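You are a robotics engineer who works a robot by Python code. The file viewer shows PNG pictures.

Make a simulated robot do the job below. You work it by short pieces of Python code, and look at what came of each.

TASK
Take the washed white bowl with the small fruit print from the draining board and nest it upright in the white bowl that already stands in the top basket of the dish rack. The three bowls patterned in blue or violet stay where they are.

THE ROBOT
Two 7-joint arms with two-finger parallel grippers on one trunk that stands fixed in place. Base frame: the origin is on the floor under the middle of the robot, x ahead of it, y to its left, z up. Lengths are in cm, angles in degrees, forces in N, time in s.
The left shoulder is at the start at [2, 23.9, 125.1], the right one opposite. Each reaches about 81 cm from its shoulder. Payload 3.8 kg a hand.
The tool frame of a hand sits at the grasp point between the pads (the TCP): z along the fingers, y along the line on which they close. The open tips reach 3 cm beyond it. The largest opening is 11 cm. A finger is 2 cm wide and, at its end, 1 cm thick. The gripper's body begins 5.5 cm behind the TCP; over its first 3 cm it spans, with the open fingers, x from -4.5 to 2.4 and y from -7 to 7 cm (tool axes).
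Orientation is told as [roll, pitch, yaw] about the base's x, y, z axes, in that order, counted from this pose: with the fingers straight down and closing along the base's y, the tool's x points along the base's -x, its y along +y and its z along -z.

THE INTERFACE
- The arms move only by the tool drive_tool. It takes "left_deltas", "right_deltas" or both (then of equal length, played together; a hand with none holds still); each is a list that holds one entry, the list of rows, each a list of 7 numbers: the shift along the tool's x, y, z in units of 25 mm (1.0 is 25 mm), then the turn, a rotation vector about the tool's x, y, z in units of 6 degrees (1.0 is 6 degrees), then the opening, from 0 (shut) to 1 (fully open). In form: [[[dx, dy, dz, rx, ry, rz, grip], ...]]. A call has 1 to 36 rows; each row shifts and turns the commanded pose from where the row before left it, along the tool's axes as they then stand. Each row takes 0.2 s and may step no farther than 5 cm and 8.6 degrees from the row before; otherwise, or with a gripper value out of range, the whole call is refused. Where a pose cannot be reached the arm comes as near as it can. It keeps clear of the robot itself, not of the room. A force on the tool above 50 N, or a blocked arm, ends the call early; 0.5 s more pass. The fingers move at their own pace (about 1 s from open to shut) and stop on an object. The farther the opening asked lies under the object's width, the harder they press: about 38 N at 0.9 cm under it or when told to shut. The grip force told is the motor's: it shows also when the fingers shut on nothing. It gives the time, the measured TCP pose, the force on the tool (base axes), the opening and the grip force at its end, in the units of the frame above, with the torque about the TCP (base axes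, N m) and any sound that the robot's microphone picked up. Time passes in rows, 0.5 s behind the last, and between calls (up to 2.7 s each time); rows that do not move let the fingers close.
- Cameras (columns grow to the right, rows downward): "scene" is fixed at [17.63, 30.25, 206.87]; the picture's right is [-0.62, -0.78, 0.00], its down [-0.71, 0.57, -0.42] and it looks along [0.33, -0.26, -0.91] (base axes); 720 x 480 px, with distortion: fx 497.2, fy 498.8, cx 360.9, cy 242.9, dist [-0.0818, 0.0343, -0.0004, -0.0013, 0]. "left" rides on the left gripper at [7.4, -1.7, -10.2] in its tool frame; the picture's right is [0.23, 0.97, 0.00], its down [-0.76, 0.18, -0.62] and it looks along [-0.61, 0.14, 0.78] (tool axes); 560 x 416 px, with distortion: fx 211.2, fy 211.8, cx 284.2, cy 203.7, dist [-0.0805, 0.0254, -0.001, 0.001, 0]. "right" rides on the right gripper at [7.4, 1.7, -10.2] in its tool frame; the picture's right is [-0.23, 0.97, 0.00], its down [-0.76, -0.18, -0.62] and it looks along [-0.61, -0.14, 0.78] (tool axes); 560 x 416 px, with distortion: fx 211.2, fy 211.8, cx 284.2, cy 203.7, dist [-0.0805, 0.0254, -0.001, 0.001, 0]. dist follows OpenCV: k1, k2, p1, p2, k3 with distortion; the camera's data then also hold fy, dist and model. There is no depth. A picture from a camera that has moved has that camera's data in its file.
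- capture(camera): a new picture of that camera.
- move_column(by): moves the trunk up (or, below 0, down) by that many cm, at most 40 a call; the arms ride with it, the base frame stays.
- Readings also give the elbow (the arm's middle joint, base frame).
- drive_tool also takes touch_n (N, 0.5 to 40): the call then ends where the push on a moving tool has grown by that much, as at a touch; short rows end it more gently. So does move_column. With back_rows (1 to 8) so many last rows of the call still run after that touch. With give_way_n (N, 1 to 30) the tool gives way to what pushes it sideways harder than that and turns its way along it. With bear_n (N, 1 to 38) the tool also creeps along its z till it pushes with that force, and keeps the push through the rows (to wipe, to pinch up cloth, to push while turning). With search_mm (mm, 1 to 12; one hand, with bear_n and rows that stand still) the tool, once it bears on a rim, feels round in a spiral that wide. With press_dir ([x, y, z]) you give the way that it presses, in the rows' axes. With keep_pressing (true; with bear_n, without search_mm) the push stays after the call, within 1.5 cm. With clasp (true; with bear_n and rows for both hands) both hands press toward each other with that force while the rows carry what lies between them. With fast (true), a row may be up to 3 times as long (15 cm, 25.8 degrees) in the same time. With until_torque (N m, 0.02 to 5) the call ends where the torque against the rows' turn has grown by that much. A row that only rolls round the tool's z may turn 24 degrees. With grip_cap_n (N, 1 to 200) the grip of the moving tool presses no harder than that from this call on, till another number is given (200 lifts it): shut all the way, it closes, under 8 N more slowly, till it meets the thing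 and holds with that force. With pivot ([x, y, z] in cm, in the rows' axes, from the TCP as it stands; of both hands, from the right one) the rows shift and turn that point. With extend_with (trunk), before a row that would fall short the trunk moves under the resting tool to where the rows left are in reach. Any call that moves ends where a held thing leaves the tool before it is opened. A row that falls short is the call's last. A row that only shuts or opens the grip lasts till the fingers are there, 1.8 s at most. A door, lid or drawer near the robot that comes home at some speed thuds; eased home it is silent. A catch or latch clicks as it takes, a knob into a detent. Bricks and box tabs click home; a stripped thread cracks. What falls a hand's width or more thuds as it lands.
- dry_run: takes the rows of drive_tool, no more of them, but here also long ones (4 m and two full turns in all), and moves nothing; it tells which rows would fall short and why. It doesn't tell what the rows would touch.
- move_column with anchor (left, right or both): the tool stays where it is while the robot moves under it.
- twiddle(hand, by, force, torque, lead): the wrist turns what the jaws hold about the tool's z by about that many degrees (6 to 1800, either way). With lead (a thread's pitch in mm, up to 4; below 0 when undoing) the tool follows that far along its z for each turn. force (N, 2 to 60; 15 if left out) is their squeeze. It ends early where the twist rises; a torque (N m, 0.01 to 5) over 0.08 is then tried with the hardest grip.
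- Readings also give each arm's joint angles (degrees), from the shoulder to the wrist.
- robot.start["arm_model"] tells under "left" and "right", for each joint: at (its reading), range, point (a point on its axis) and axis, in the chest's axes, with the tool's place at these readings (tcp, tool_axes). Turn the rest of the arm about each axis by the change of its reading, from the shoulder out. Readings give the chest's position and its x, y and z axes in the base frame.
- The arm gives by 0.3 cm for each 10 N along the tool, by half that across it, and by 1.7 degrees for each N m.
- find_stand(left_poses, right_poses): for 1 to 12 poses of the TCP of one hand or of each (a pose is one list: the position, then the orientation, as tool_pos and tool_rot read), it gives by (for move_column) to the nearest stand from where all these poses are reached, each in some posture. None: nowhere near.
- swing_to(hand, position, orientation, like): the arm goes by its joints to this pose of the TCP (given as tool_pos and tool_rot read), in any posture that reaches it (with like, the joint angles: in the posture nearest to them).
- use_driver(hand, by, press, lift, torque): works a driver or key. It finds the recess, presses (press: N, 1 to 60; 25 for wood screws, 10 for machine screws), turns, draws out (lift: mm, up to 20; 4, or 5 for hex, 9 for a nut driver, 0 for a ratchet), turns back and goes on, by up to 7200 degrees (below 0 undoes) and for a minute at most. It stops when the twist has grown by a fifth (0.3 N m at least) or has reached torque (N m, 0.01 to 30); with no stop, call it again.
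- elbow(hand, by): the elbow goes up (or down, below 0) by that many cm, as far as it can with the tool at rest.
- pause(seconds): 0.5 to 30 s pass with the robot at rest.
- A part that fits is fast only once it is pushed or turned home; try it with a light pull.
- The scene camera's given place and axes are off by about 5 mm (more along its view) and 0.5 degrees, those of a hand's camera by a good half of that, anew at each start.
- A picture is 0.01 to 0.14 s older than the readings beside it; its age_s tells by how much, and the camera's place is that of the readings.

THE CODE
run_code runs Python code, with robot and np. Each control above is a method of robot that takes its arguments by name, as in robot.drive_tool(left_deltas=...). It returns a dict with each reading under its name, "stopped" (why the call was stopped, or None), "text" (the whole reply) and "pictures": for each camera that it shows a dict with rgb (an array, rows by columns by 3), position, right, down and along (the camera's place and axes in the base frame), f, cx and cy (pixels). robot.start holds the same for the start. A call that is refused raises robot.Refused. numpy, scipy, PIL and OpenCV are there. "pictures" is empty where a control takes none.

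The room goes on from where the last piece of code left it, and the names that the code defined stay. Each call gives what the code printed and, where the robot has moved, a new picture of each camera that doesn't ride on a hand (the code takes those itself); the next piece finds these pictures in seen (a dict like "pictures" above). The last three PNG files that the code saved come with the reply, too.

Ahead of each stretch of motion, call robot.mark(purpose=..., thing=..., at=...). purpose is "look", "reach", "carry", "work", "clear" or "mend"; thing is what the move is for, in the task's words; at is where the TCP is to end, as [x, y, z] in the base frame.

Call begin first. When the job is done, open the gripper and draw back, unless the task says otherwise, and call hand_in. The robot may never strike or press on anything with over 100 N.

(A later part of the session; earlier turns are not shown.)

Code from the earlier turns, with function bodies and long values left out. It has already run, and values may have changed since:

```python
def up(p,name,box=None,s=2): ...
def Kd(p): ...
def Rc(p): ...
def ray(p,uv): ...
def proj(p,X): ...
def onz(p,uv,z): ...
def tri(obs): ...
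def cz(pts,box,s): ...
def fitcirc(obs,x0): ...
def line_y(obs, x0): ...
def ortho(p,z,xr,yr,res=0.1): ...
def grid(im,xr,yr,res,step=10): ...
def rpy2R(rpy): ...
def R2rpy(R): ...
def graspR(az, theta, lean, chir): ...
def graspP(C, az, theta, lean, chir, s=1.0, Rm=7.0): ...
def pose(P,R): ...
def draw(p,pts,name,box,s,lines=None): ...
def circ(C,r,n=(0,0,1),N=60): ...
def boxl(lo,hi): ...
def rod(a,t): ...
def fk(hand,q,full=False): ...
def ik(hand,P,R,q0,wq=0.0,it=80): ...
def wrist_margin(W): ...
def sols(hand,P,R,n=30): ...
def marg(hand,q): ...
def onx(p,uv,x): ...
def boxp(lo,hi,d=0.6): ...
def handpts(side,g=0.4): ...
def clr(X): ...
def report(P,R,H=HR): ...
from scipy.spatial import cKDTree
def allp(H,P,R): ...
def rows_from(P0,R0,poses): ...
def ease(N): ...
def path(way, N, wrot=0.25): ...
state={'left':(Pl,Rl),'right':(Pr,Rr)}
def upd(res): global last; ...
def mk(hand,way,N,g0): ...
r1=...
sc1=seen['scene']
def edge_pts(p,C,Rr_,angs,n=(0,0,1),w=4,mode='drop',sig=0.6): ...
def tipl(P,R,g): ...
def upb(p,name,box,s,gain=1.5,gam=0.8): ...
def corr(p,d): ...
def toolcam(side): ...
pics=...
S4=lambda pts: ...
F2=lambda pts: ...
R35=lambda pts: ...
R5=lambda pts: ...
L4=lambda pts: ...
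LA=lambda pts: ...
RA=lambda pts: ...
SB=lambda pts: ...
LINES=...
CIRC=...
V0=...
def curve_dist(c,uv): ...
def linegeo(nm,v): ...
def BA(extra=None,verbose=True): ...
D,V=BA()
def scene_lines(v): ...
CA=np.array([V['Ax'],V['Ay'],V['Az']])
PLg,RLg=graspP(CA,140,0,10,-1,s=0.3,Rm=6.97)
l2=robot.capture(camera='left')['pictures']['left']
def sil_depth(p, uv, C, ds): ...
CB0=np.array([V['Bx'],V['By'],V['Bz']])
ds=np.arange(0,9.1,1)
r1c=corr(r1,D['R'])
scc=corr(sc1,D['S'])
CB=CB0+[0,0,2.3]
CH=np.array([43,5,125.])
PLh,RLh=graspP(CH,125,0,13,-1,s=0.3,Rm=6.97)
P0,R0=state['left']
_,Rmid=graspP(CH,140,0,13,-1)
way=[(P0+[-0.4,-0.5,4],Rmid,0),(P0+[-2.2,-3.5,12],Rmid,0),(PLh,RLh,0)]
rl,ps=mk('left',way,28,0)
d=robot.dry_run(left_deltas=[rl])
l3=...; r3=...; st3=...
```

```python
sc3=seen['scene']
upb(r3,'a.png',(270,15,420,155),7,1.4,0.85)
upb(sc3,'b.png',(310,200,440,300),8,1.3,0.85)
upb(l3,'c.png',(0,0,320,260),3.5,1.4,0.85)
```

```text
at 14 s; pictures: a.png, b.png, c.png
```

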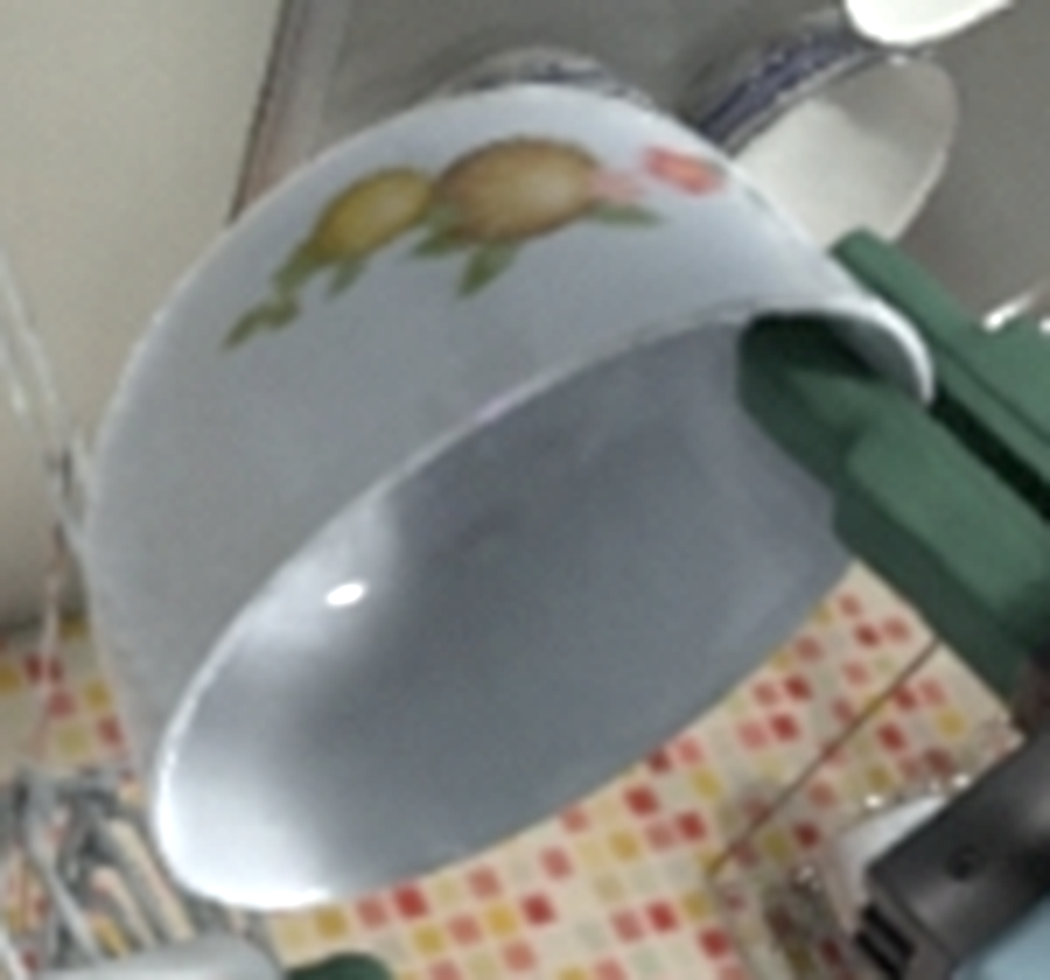

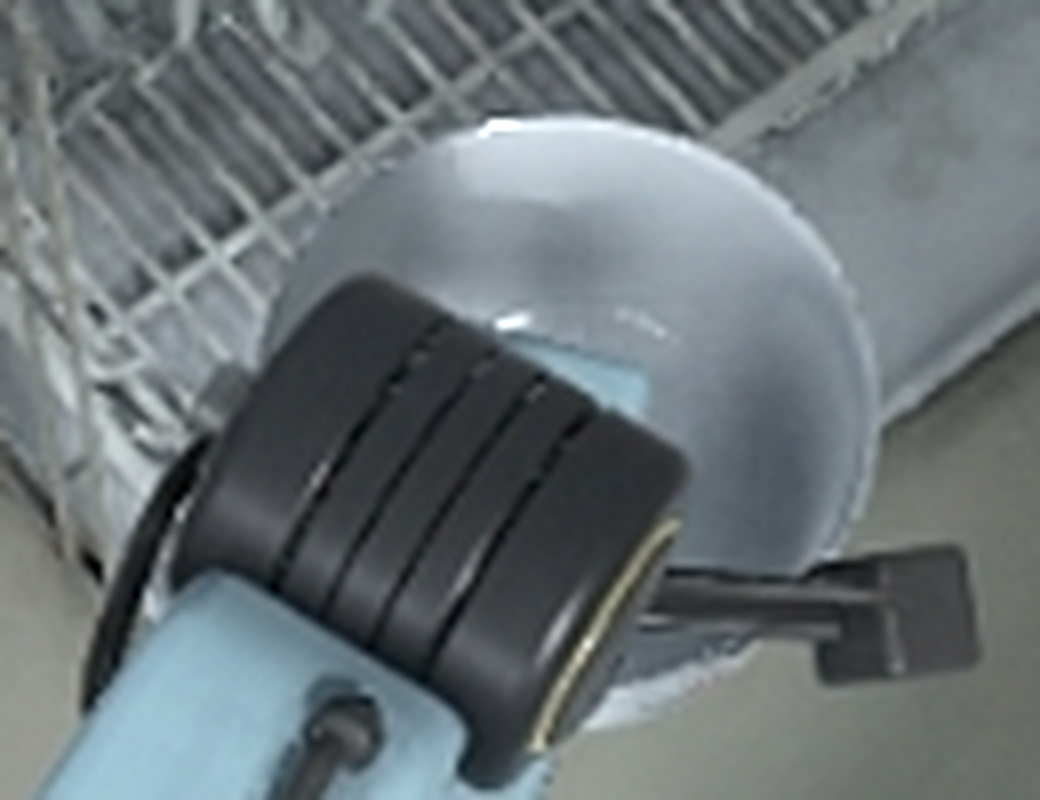

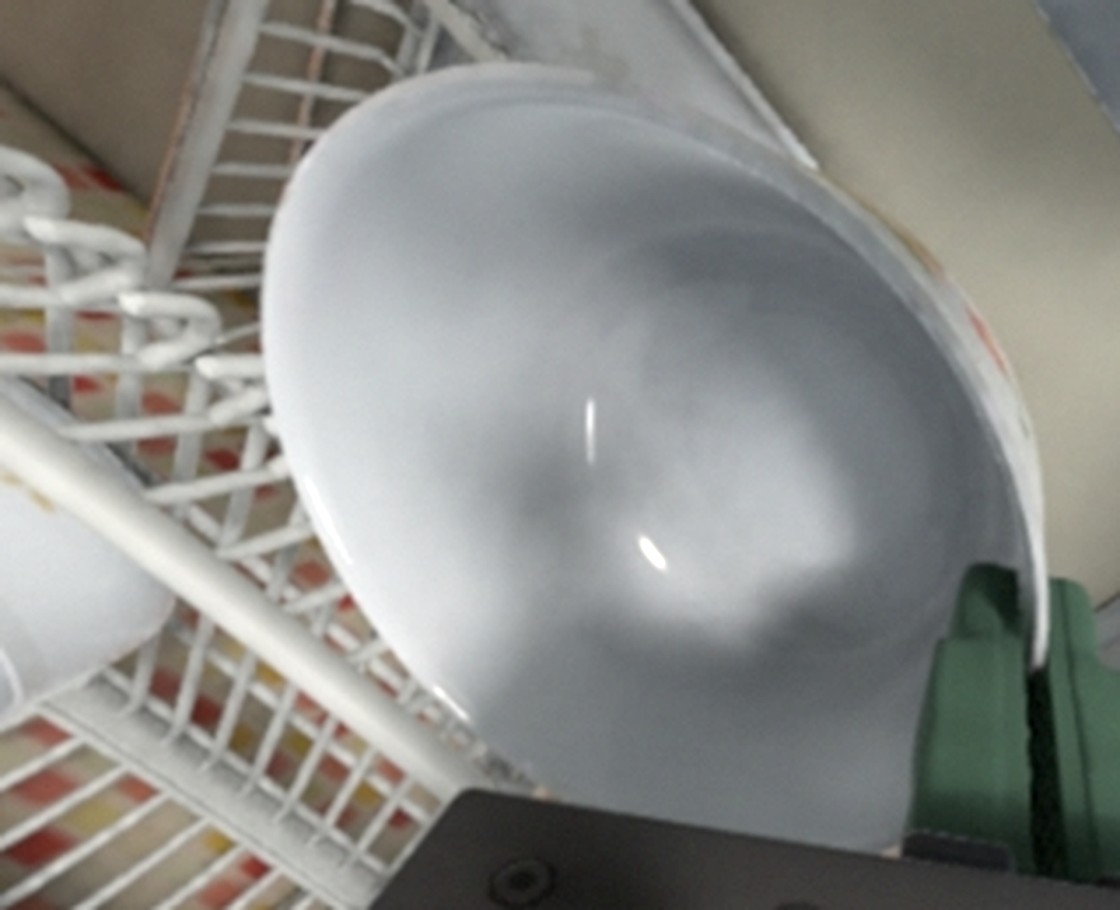

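```python
R7=lambda pts:cz(pts,(270,15),7); S8=lambda pts:cz(pts,(310,200),8)
pics.update(l3=(l3,'L'),r3=(r3,'R'),l2=(l2,'L'))
CIRC['H']={'r3':R7([(152,810),(160,755),(205,665),(290,560),(400,465),(490,403),(600,345),(720,307),(820,297),(890,312),(925,350),(934,390),(840,575),(760,655),(650,755),(520,840),(400,885),(280,910),(200,897),(165,860)]),
 's':S8([(268,320),(320,225),(400,158),(490,120),(570,113),(680,138),(770,190),(840,275),(878,380),(870,480),(840,545)]),
 'l3':R35([(560,67),(490,62),(410,78),(340,120),(290,185),(266,270),(264,350),(280,440),(320,540),(380,640),(460,725),(1049,620)])}
V0.update(V); V0.update(Hx=43.3,Hy=5,Hz=124.5,Hnx=0,Hny=0)
LINES['railF'][3]['l3']=R35([(20,425),(200,583),(430,765)])
LINES['ctrF'][3]['s']=S4([(800,1118),(1038,925)])
CIRC['B']['l3']=R35([(3,655),(18,690)])
D,V=BA()
PL3,RL3=st3['left']
CHm=np.array([V['Hx'],V['Hy'],V['Hz']]); nH=np.array([np.radians(V['Hnx']),np.radians(V['Hny']),1]); nH/=np.linalg.norm(nH)
print('in left tool',RL3.T@(CHm-PL3),RL3.T@nH,np.degrees(np.arctan2((RL3.T@nH)[1],-(RL3.T@nH)[2])))
draw(corr(r3,D['R']),[],'a.png',(270,15,420,155),7,[circ(CHm,V['Ar'],nH)])
draw(corr(l3,D['L']),[],'b.png',(0,0,320,260),3.5,[circ(CHm,V['Ar'],nH)]+scene_lines(V)[-1:])
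```

```text
S [-0.1   0.43 -0.52  0.03  0.11 -0.24] L [-0.41 -0.14  0.01  0.05 -0.1  -0.09] R [-0.04  0.24 -0.98 -0.24 -0.02  0.13]
{'railx': (59.65, 0.17), 'railz': (121.82, 0.13), 'raily1': (6.55, 0.11), 'raily0': (-37.32, 0.22), 'lowx': (58.89, 0.27), 'lowz': (88.37, 0.43), 'lowy1': (6.17, 0.11), 'lowy0': (-36.92, 0.24), 'cabx': (63.4, 0.18), 'cabz': (144.3, 0.13), 'sinky': (24.91, 0.1), 'ctz': (82.29, 0.22), 'ctrx': (34.42, 0.15), 'yaw': (-0.06, 0.14), 'Ax': (52.49, 0.07), 'Ay': (35.53, 0.05), 'Az': (90.01, 0.09), 'Ar': (7.11, 0.03), 'Bx': (71.94, 0.19), 'By': (-15.51, 0.11), 'Bz': (122.91, 0.1), 'Br': (7.01, 0.05), 'sx': (2.3, 0.07), 'sz': (-6.67, 0.09), 'sy1': (2.55, 0.03), 'sy2': (4.66, 0.05), 'tx': (0.96, 0.02), 'tz': (2.77, 0.11), 'tg': (0.13, 0.03), 'slope': (9.19, 0.58), 'ryaw': (0.01, 0.21), 'lslope': (8.61, 1.11), 'Bnx': (-0.03, 0.5), 'Bny': (0.55, 0.51), 'Hx': (43.39, 0.06), 'Hy': (5.27, 0.04), 'Hz': (125.54, 0.05), 'Hnx': (-0.07, 0.25), 'Hny': (1.43, 0.29)}
{'prior': 1.3, 'railFs': 0.5, 'railFr1': 1.3, 'railFl0': 0.7, 'railFl3': 2.1, 'railLs': 0.4, 'railLr1': 1.4, 'railRs': 0.8, 'railRr1': 0.9, 'railRl0': 0.6, 'lowFs': 1.0, 'lowFr1': 0.3, 'lowFl0': 0.7, 'lowFr0': 0.7, 'lowLs': 0.2, 'lowLr1': 0.2, 'lowLr0': 0.4, 'lowLl0': 0.8, 'lowRs': 0.2, 'lowRr1': 0.7, 'lowRr0': 0.4, 'lowRl0': 0.7, 'cabs': 0.2, 'cabl0': 0.8, 'cabr0': 0.9, 'cabr1': 2.6, 'sinkRs': 1.1, 'sinkRl0': 1.6, 'sinkRr0': 0.4, 'sinkRr1': 0.7, 'sinkRl1': 0.8, 'ctrFs': 0.3, 'ctrFl1': 0.9, 'As': 0.6, 'Al0': 1.2, 'Ar0': 0.8, 'Al1': 0.8, 'Bs': 0.5, 'Br1': 0.4, 'Bl3': 0.1, 'Hr3': 0.9, 'Hs': 0.7, 'Hl3': 0.7, 'scrtl': 0.2, 'scrtr': 0.2, 'tiptl': 0.3, 'tiptr': 0.6}
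in left tool [-0.15 -6.77  1.18] [-0.01 -0.2  -0.98] -11.389433731576313
at 14 s; pictures: a.png, b.png
```

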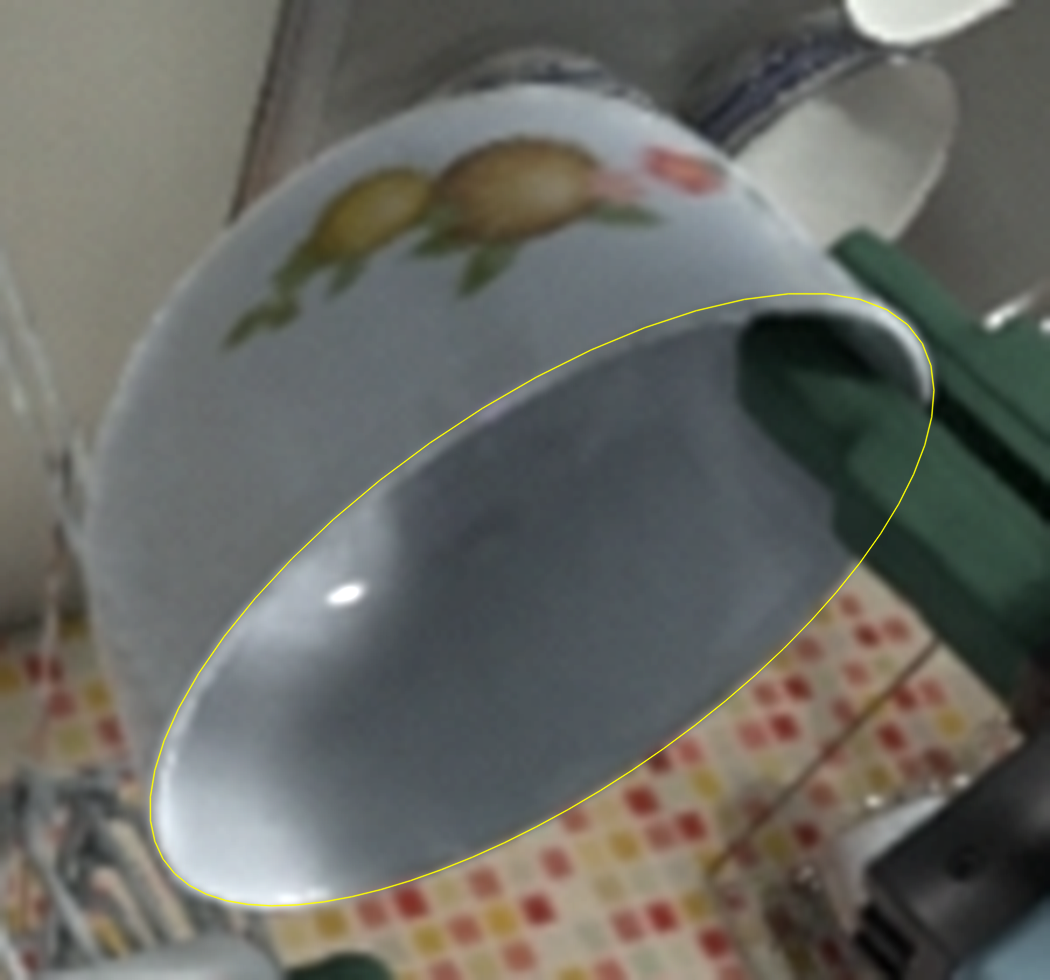

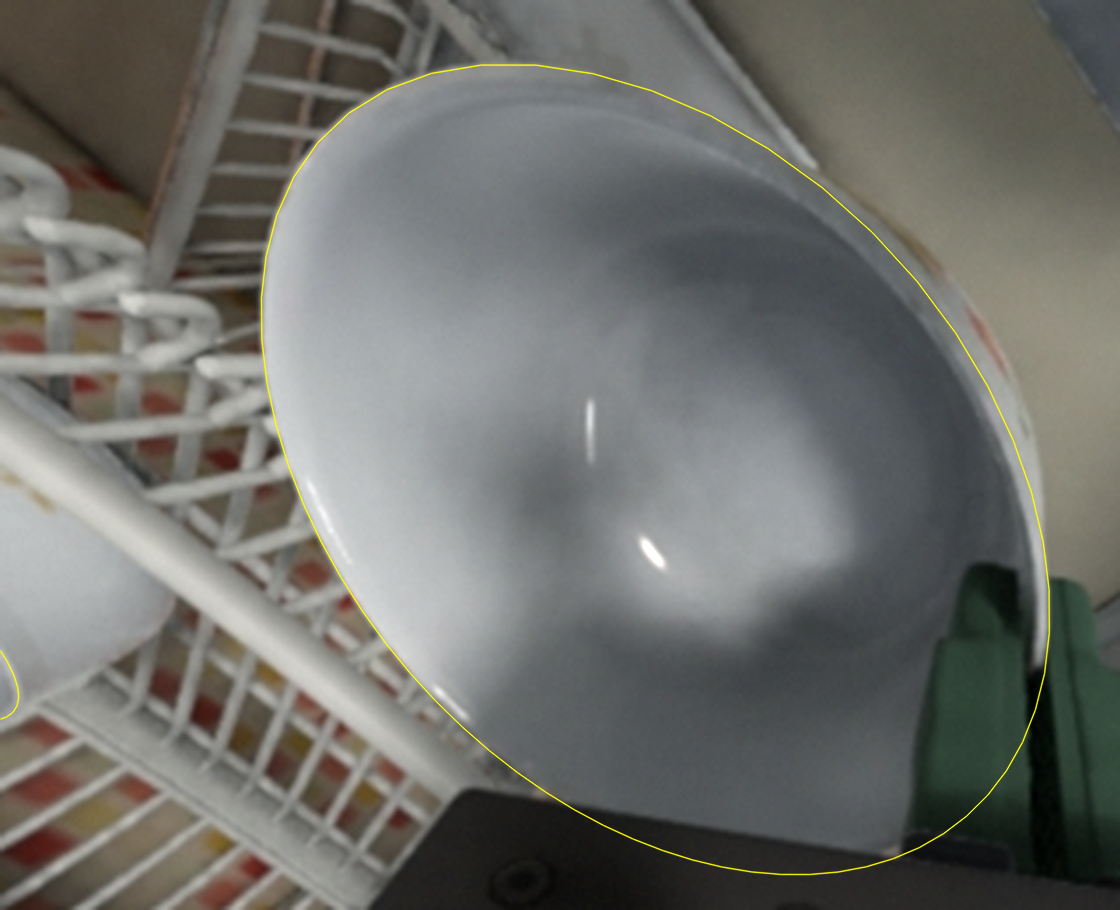

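```python
def alignz(n):
    n=np.array(n,float)/np.linalg.norm(n); a=np.cross([0,0,1],n); s=np.linalg.norm(a)
    return np.eye(3) if s<1e-9 else rod(a,np.arcsin(s))
Pg,Rg=graspP(np.zeros(3),-70,50,11,1,s=0.5,Rm=6.85)
Tn=alignz(nH); PRh=CHm+Tn@Pg; RRh=Tn@Rg
print(pose(PRh,RRh))
rr,ps=mk('right',[(PRh-5*RRh[:,2],RRh,0.32),(PRh,RRh,0.32)],13,0.36)
Lp=allp(handpts('left',0.3),*state['left']); tree=cKDTree(Lp)
prof=np.array([(0,7.1),(1,6.95),(2,6.75),(3,6.5),(4,6.25),(5,5.95),(6,5.5),(7,4.65),(7.4,3.8),(7.8,3.7)])
def bowlpts(C,n):
    n=np.array(n)/np.linalg.norm(n); dd=np.arange(0,7.81,0.3)
    return np.vstack([circ(np.array(C)-d*n,np.interp(d,prof[:,0],prof[:,1]),n,N=90) for d in dd])
tb=cKDTree(bowlpts(CHm,nH)); Hq=handpts('right',3.5)
print([ (round(float(tree.query(allp(Hq,P,R))[0].min()),1),round(float(tb.query(allp(Hq,P,R))[0].min()),1)) for P,R,g in ps])
d=robot.dry_run(right_deltas=[rr]); print(d['text'])
if 'every row' in d['text']:
    robot.mark(purpose='reach',thing='white bowl with the small fruit print (passed from the left hand)',at=[float(v) for v in PRh])
    upd(robot.drive_tool(right_deltas=[rr]))
    l4=robot.capture(camera='left')['pictures']['left']; r4=robot.capture(camera='right')['pictures']['right']; st4=dict(state)
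    draw(corr(r4,D['R']),[],'r4.png',(0,0,560,416),2,[circ(CHm,V['Ar'],nH)]+tipl(*state['right'],3.5)); up(l4,'l4.png')
```

```text
[44.49315026774167, -1.6732365255398536, 126.03181749617491, 14.662975452302053, -48.63238429804472, 8.813524804895556]
right max step cm/deg 1.62 1.62
[(9.4, 8.2), (9.0, 7.6), (8.3, 6.7), (7.6, 5.6), (6.9, 4.3), (6.5, 3.0), (6.3, 1.8), (6.2, 1.3), (5.8, 1.3), (5.1, 1.2), (4.7, 1.2), (4.5, 1.2), (4.4, 1.2)]
every row is in reach
t: 17.3
left_tool_pos: [39.33, 10.83, 125.21]
left_tool_rot: [-12.6, 0.1, 35.2]
left_ft_force: [-0.1, -0.4, -2.1]
left_ft_torque: [0.14, 0.11, 0.02]
left_grip_width: 0.26
left_grip_force: 38.0
left_joint angles: [124.8, 37.7, -98.4, 109.3, 116.8, -81.5, 105.9]
left_elbow: [24.7, 41.32, 140.25]
right_tool_pos: [44.5, -1.59, 125.96]
right_tool_rot: [15.0, -48.7, 8.9]
right_ft_force: [-0.4, -0.3, 0.0]
right_ft_torque: [0.02, 0.0, 0.01]
right_grip_width: 3.52
right_grip_force: 0.1
right_joint angles: [125.8, 30.5, -103.2, 121.1, -109.4, 57.7, -92.4]
right_elbow: [25.94, -37.58, 141.87]
right joints allow a turn about the tool's z of: [300.0, -110.0]
trunk travel left (down, up): [-34.8, 22.2]
chest position: [-0.04, 0.11, 125.18]
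chest axes: [[1.0, 0.0, -0.0002], [0.0, 1.0, 0.0], [0.0002, 0.0, 1.0]]
at 17 s; pictures: scene, r4.png, l4.png
```

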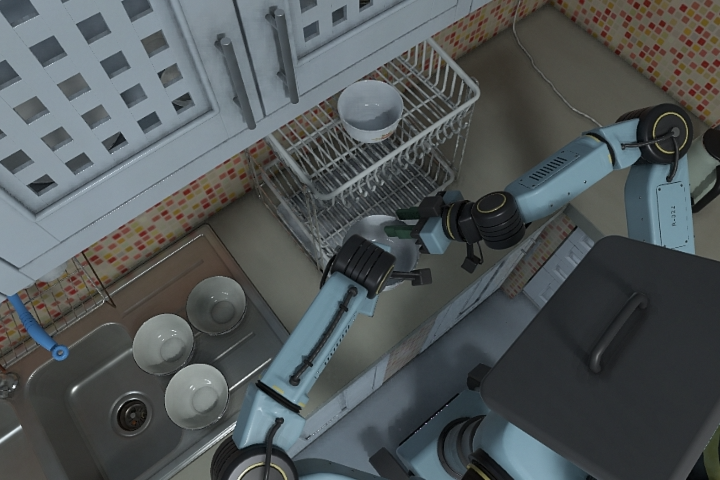

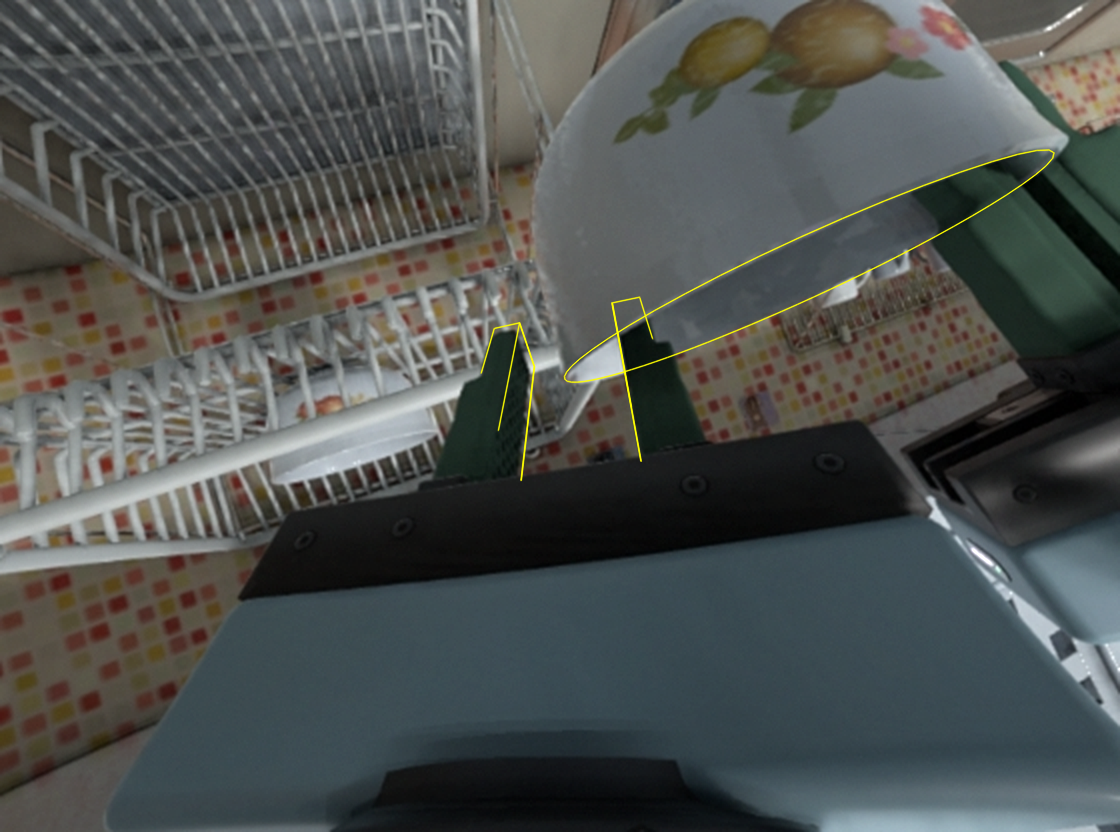

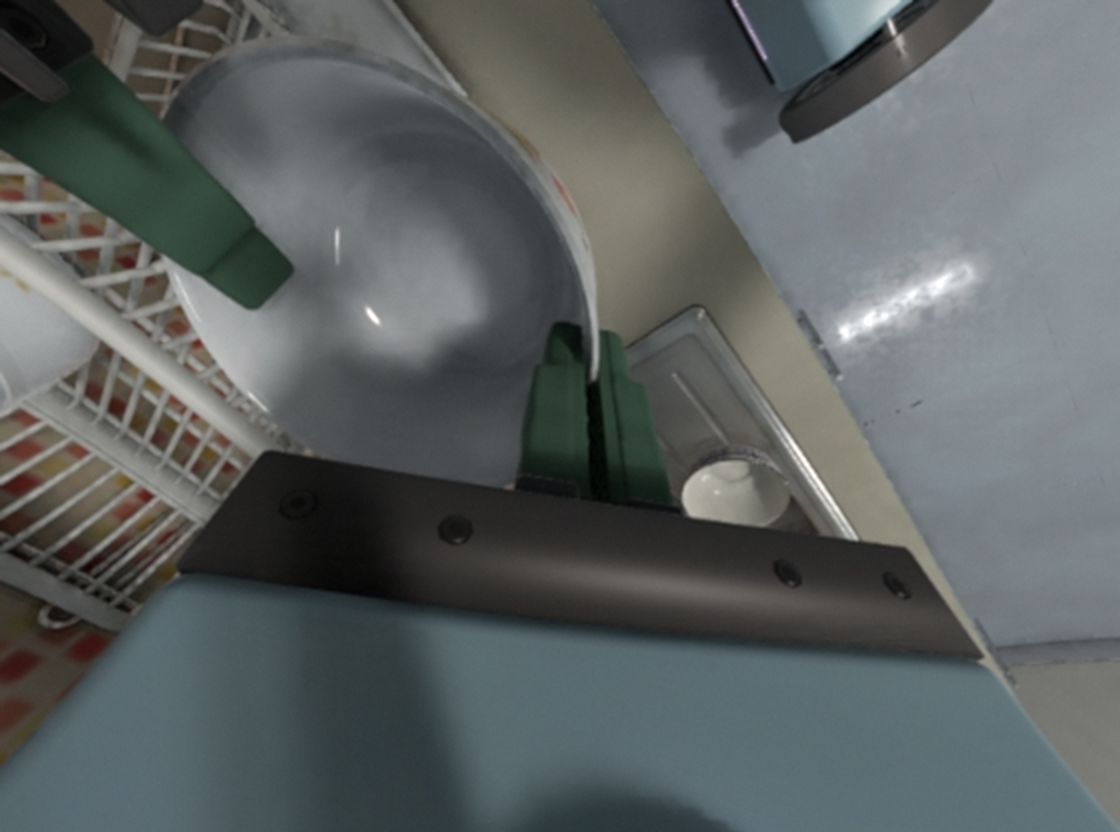

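```python
robot.mark(purpose='reach',thing='white bowl with the small fruit print (passed from the left hand)',at=[float(v) for v in PRh])
upd(robot.drive_tool(right_deltas=[[[0,0,0,0,0,0,0.0],[0,0,0,0,0,0,0.0],[0,0,0,0,0,0,0.0]]]))
l5=robot.capture(camera='left')['pictures']['left']; r5=robot.capture(camera='right')['pictures']['right']; st5=dict(state)
upb(r5,'r5.png',(100,0,560,270),2.6,1.3,0.85); up(l5,'l5.png')
```

```text
t: 18.5
left_tool_pos: [39.23, 10.65, 125.33]
left_tool_rot: [-12.4, -0.2, 35.7]
left_ft_force: [-2.4, -3.2, -2.2]
left_mean force: [-1.44, -2.0, -2.3]
left_ft_torque: [0.43, -0.05, 0.28]
left_grip_width: 0.26
left_grip_force: 38.2
left_joint angles: [125.1, 37.3, -98.5, 109.4, 116.6, -81.6, 106.8]
left_elbow: [24.71, 41.36, 140.82]
right_tool_pos: [44.52, -1.57, 125.92]
right_tool_rot: [14.2, -48.3, 8.1]
right_ft_force: [1.7, 3.8, 0.3]
right_mean force: [1.23, 1.84, 0.0]
right_ft_torque: [-0.31, 0.11, -0.75]
right_grip_width: 0.57
right_grip_force: 38.1
right_joint angles: [126.1, 29.6, -103.3, 120.6, -109.2, 58.9, -91.3]
right_elbow: [26.14, -37.35, 142.27]
right joints allow a turn about the tool's z of: [300.0, -110.0]
trunk travel left (down, up): [-34.8, 22.2]
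chest position: [-0.04, 0.11, 125.18]
chest axes: [[1.0, 0.0, -0.0002], [0.0, 1.0, 0.0], [0.0002, 0.0, 1.0]]
at 19 s; pictures: scene, r5.png, l5.png
```

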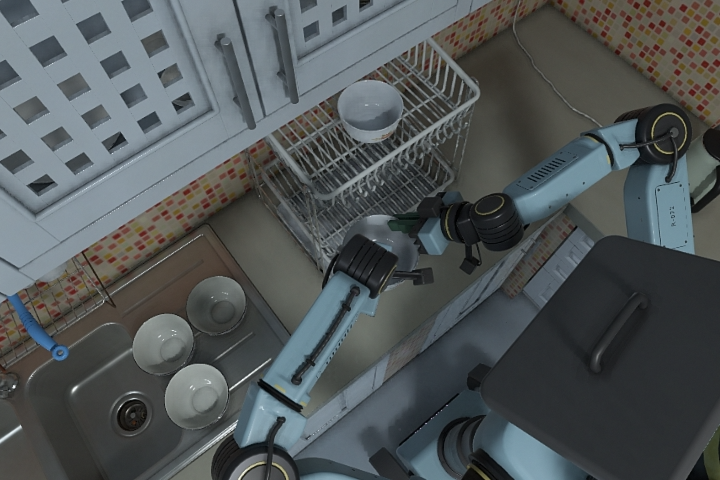

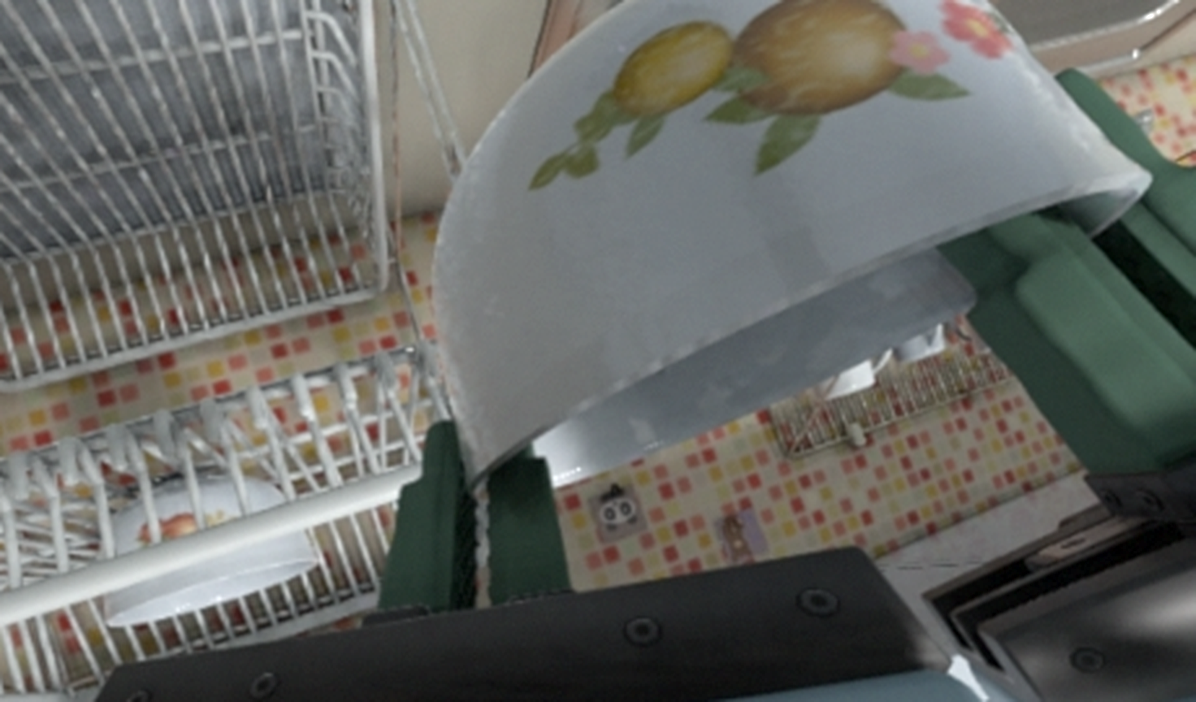

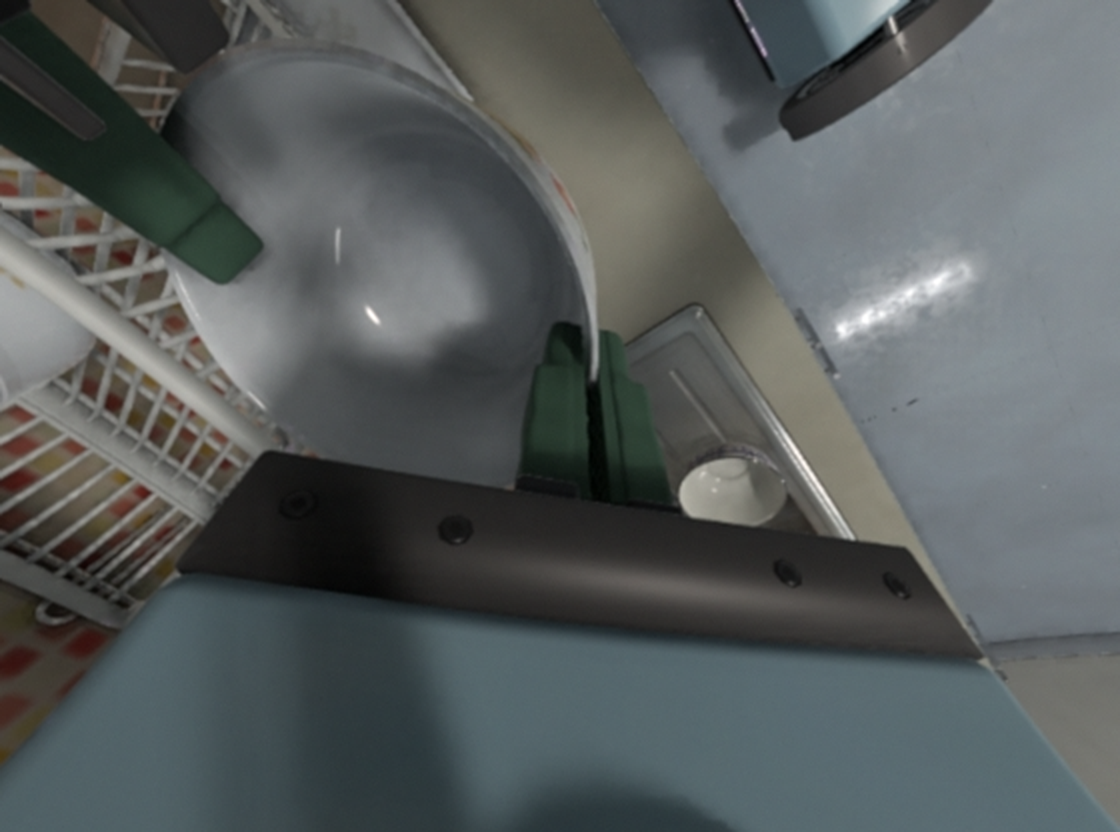

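```python
P0,R0=st4['left']; state['left']=(P0,R0)
PLend=np.array([34,27,136.])
ro=[[0,0,0,0,0,0,g] for g in (0.06,0.14,0.24,0.32,0.32)]
rl,ps=mk('left',[(P0-3*R0[:,2],R0,0.32),(P0-6.5*R0[:,2]+[-0.3,1.2,0],R0,0.32),(PLend,R0,0.32)],15,0.32)
tr_=cKDTree(allp(handpts('right',0.5),*state['right'])); Hq=handpts('left',3.5)
print([ (round(float(tr_.query(allp(Hq,P,R))[0].min()),1),round(float(tb.query(allp(Hq,P,R))[0].min()),1)) for P,R,g in ps])
d=robot.dry_run(left_deltas=[ro+rl]); print(d['text'])
if 'every row' in d['text']:
    robot.mark(purpose='clear',thing='white bowl with the small fruit print (now in the right hand)',at=[float(v) for v in PLend])
    upd(robot.drive_tool(left_deltas=[ro+rl]))
    l6=robot.capture(camera='left')['pictures']['left']; r6=robot.capture(camera='right')['pictures']['right']; st6=dict(state)
    upb(r6,'r6.png',(100,0,560,270),2.6,1.3,0.85); up(l6,'l6.png')
```

```text
left max step cm/deg 2.18 0.0
[(4.3, 1.5), (4.4, 1.5), (4.9, 1.5), (5.8, 1.7), (7.2, 2.7), (8.5, 4.0), (10.1, 5.3), (11.8, 6.7), (13.9, 8.4), (16.0, 10.1), (18.0, 11.8), (19.9, 13.3), (21.3, 14.5), (22.2, 15.2), (22.5, 15.5)]
every row is in reach
t: 23.4
left_tool_pos: [33.99, 26.71, 136.04]
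left_tool_rot: [-12.5, 0.5, 35.0]
left_ft_force: [-0.3, 0.2, 0.2]
left_ft_torque: [0.02, -0.01, 0.02]
left_grip_width: 3.49
left_grip_force: 0.0
left_joint angles: [136.1, 58.7, -91.8, 105.2, 126.4, -105.8, 90.6]
left_elbow: [15.16, 49.74, 138.78]
right_tool_pos: [44.54, -1.54, 125.86]
right_tool_rot: [13.9, -48.7, 9.7]
right_ft_force: [-0.1, 0.4, -0.2]
right_ft_torque: [-0.17, -0.07, 0.03]
right_grip_width: 0.52
right_grip_force: 37.5
right_joint angles: [125.9, 30.2, -103.3, 120.9, -109.3, 58.0, -92.8]
right_elbow: [26.07, -37.66, 141.73]
left joints allow a turn about the tool's z of: [270.0, -90.0]
trunk travel left (down, up): [-34.8, 22.2]
chest position: [-0.05, 0.11, 125.16]
chest axes: [[1.0, 0.0, -0.0001], [0.0, 1.0, 0.0], [0.0001, 0.0, 1.0]]
at 23 s; pictures: scene, r6.png, l6.png
```

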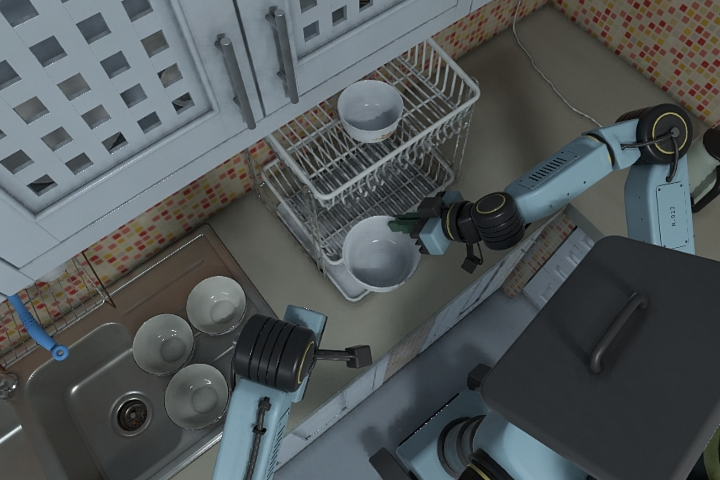

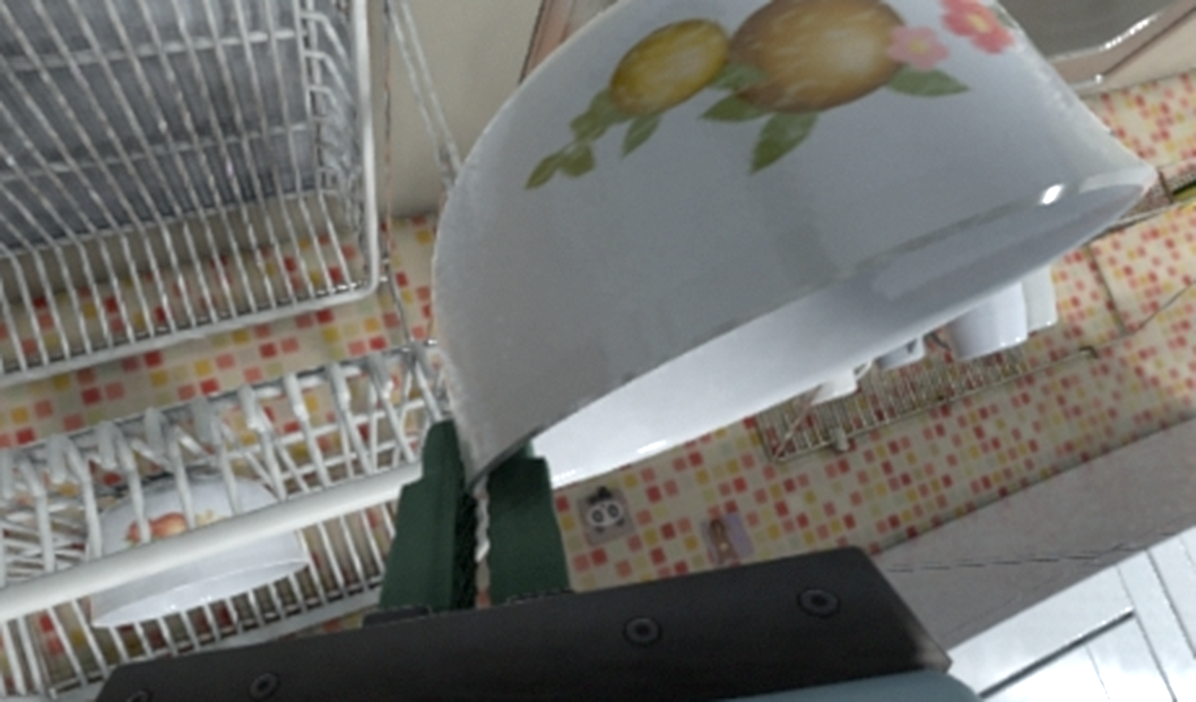

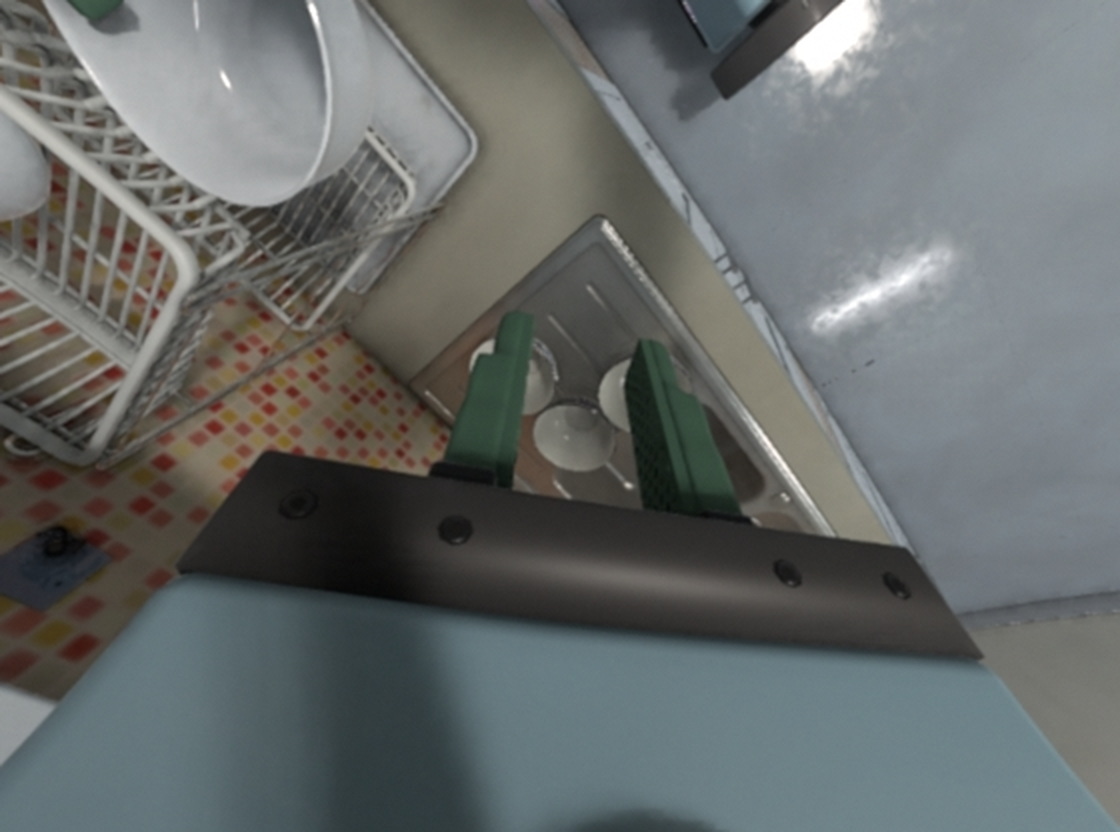

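```python
sc6=seen['scene']
upb(sc6,'a.png',(330,200,460,305),8,1.2,0.9)
upb(r6,'b.png',(110,160,240,260),8,1.2,0.9)
upb(r6,'c.png',(0,100,560,416),2.4,1.2,0.9)
```

```text
at 23 s; pictures: a.png, b.png, c.png
```

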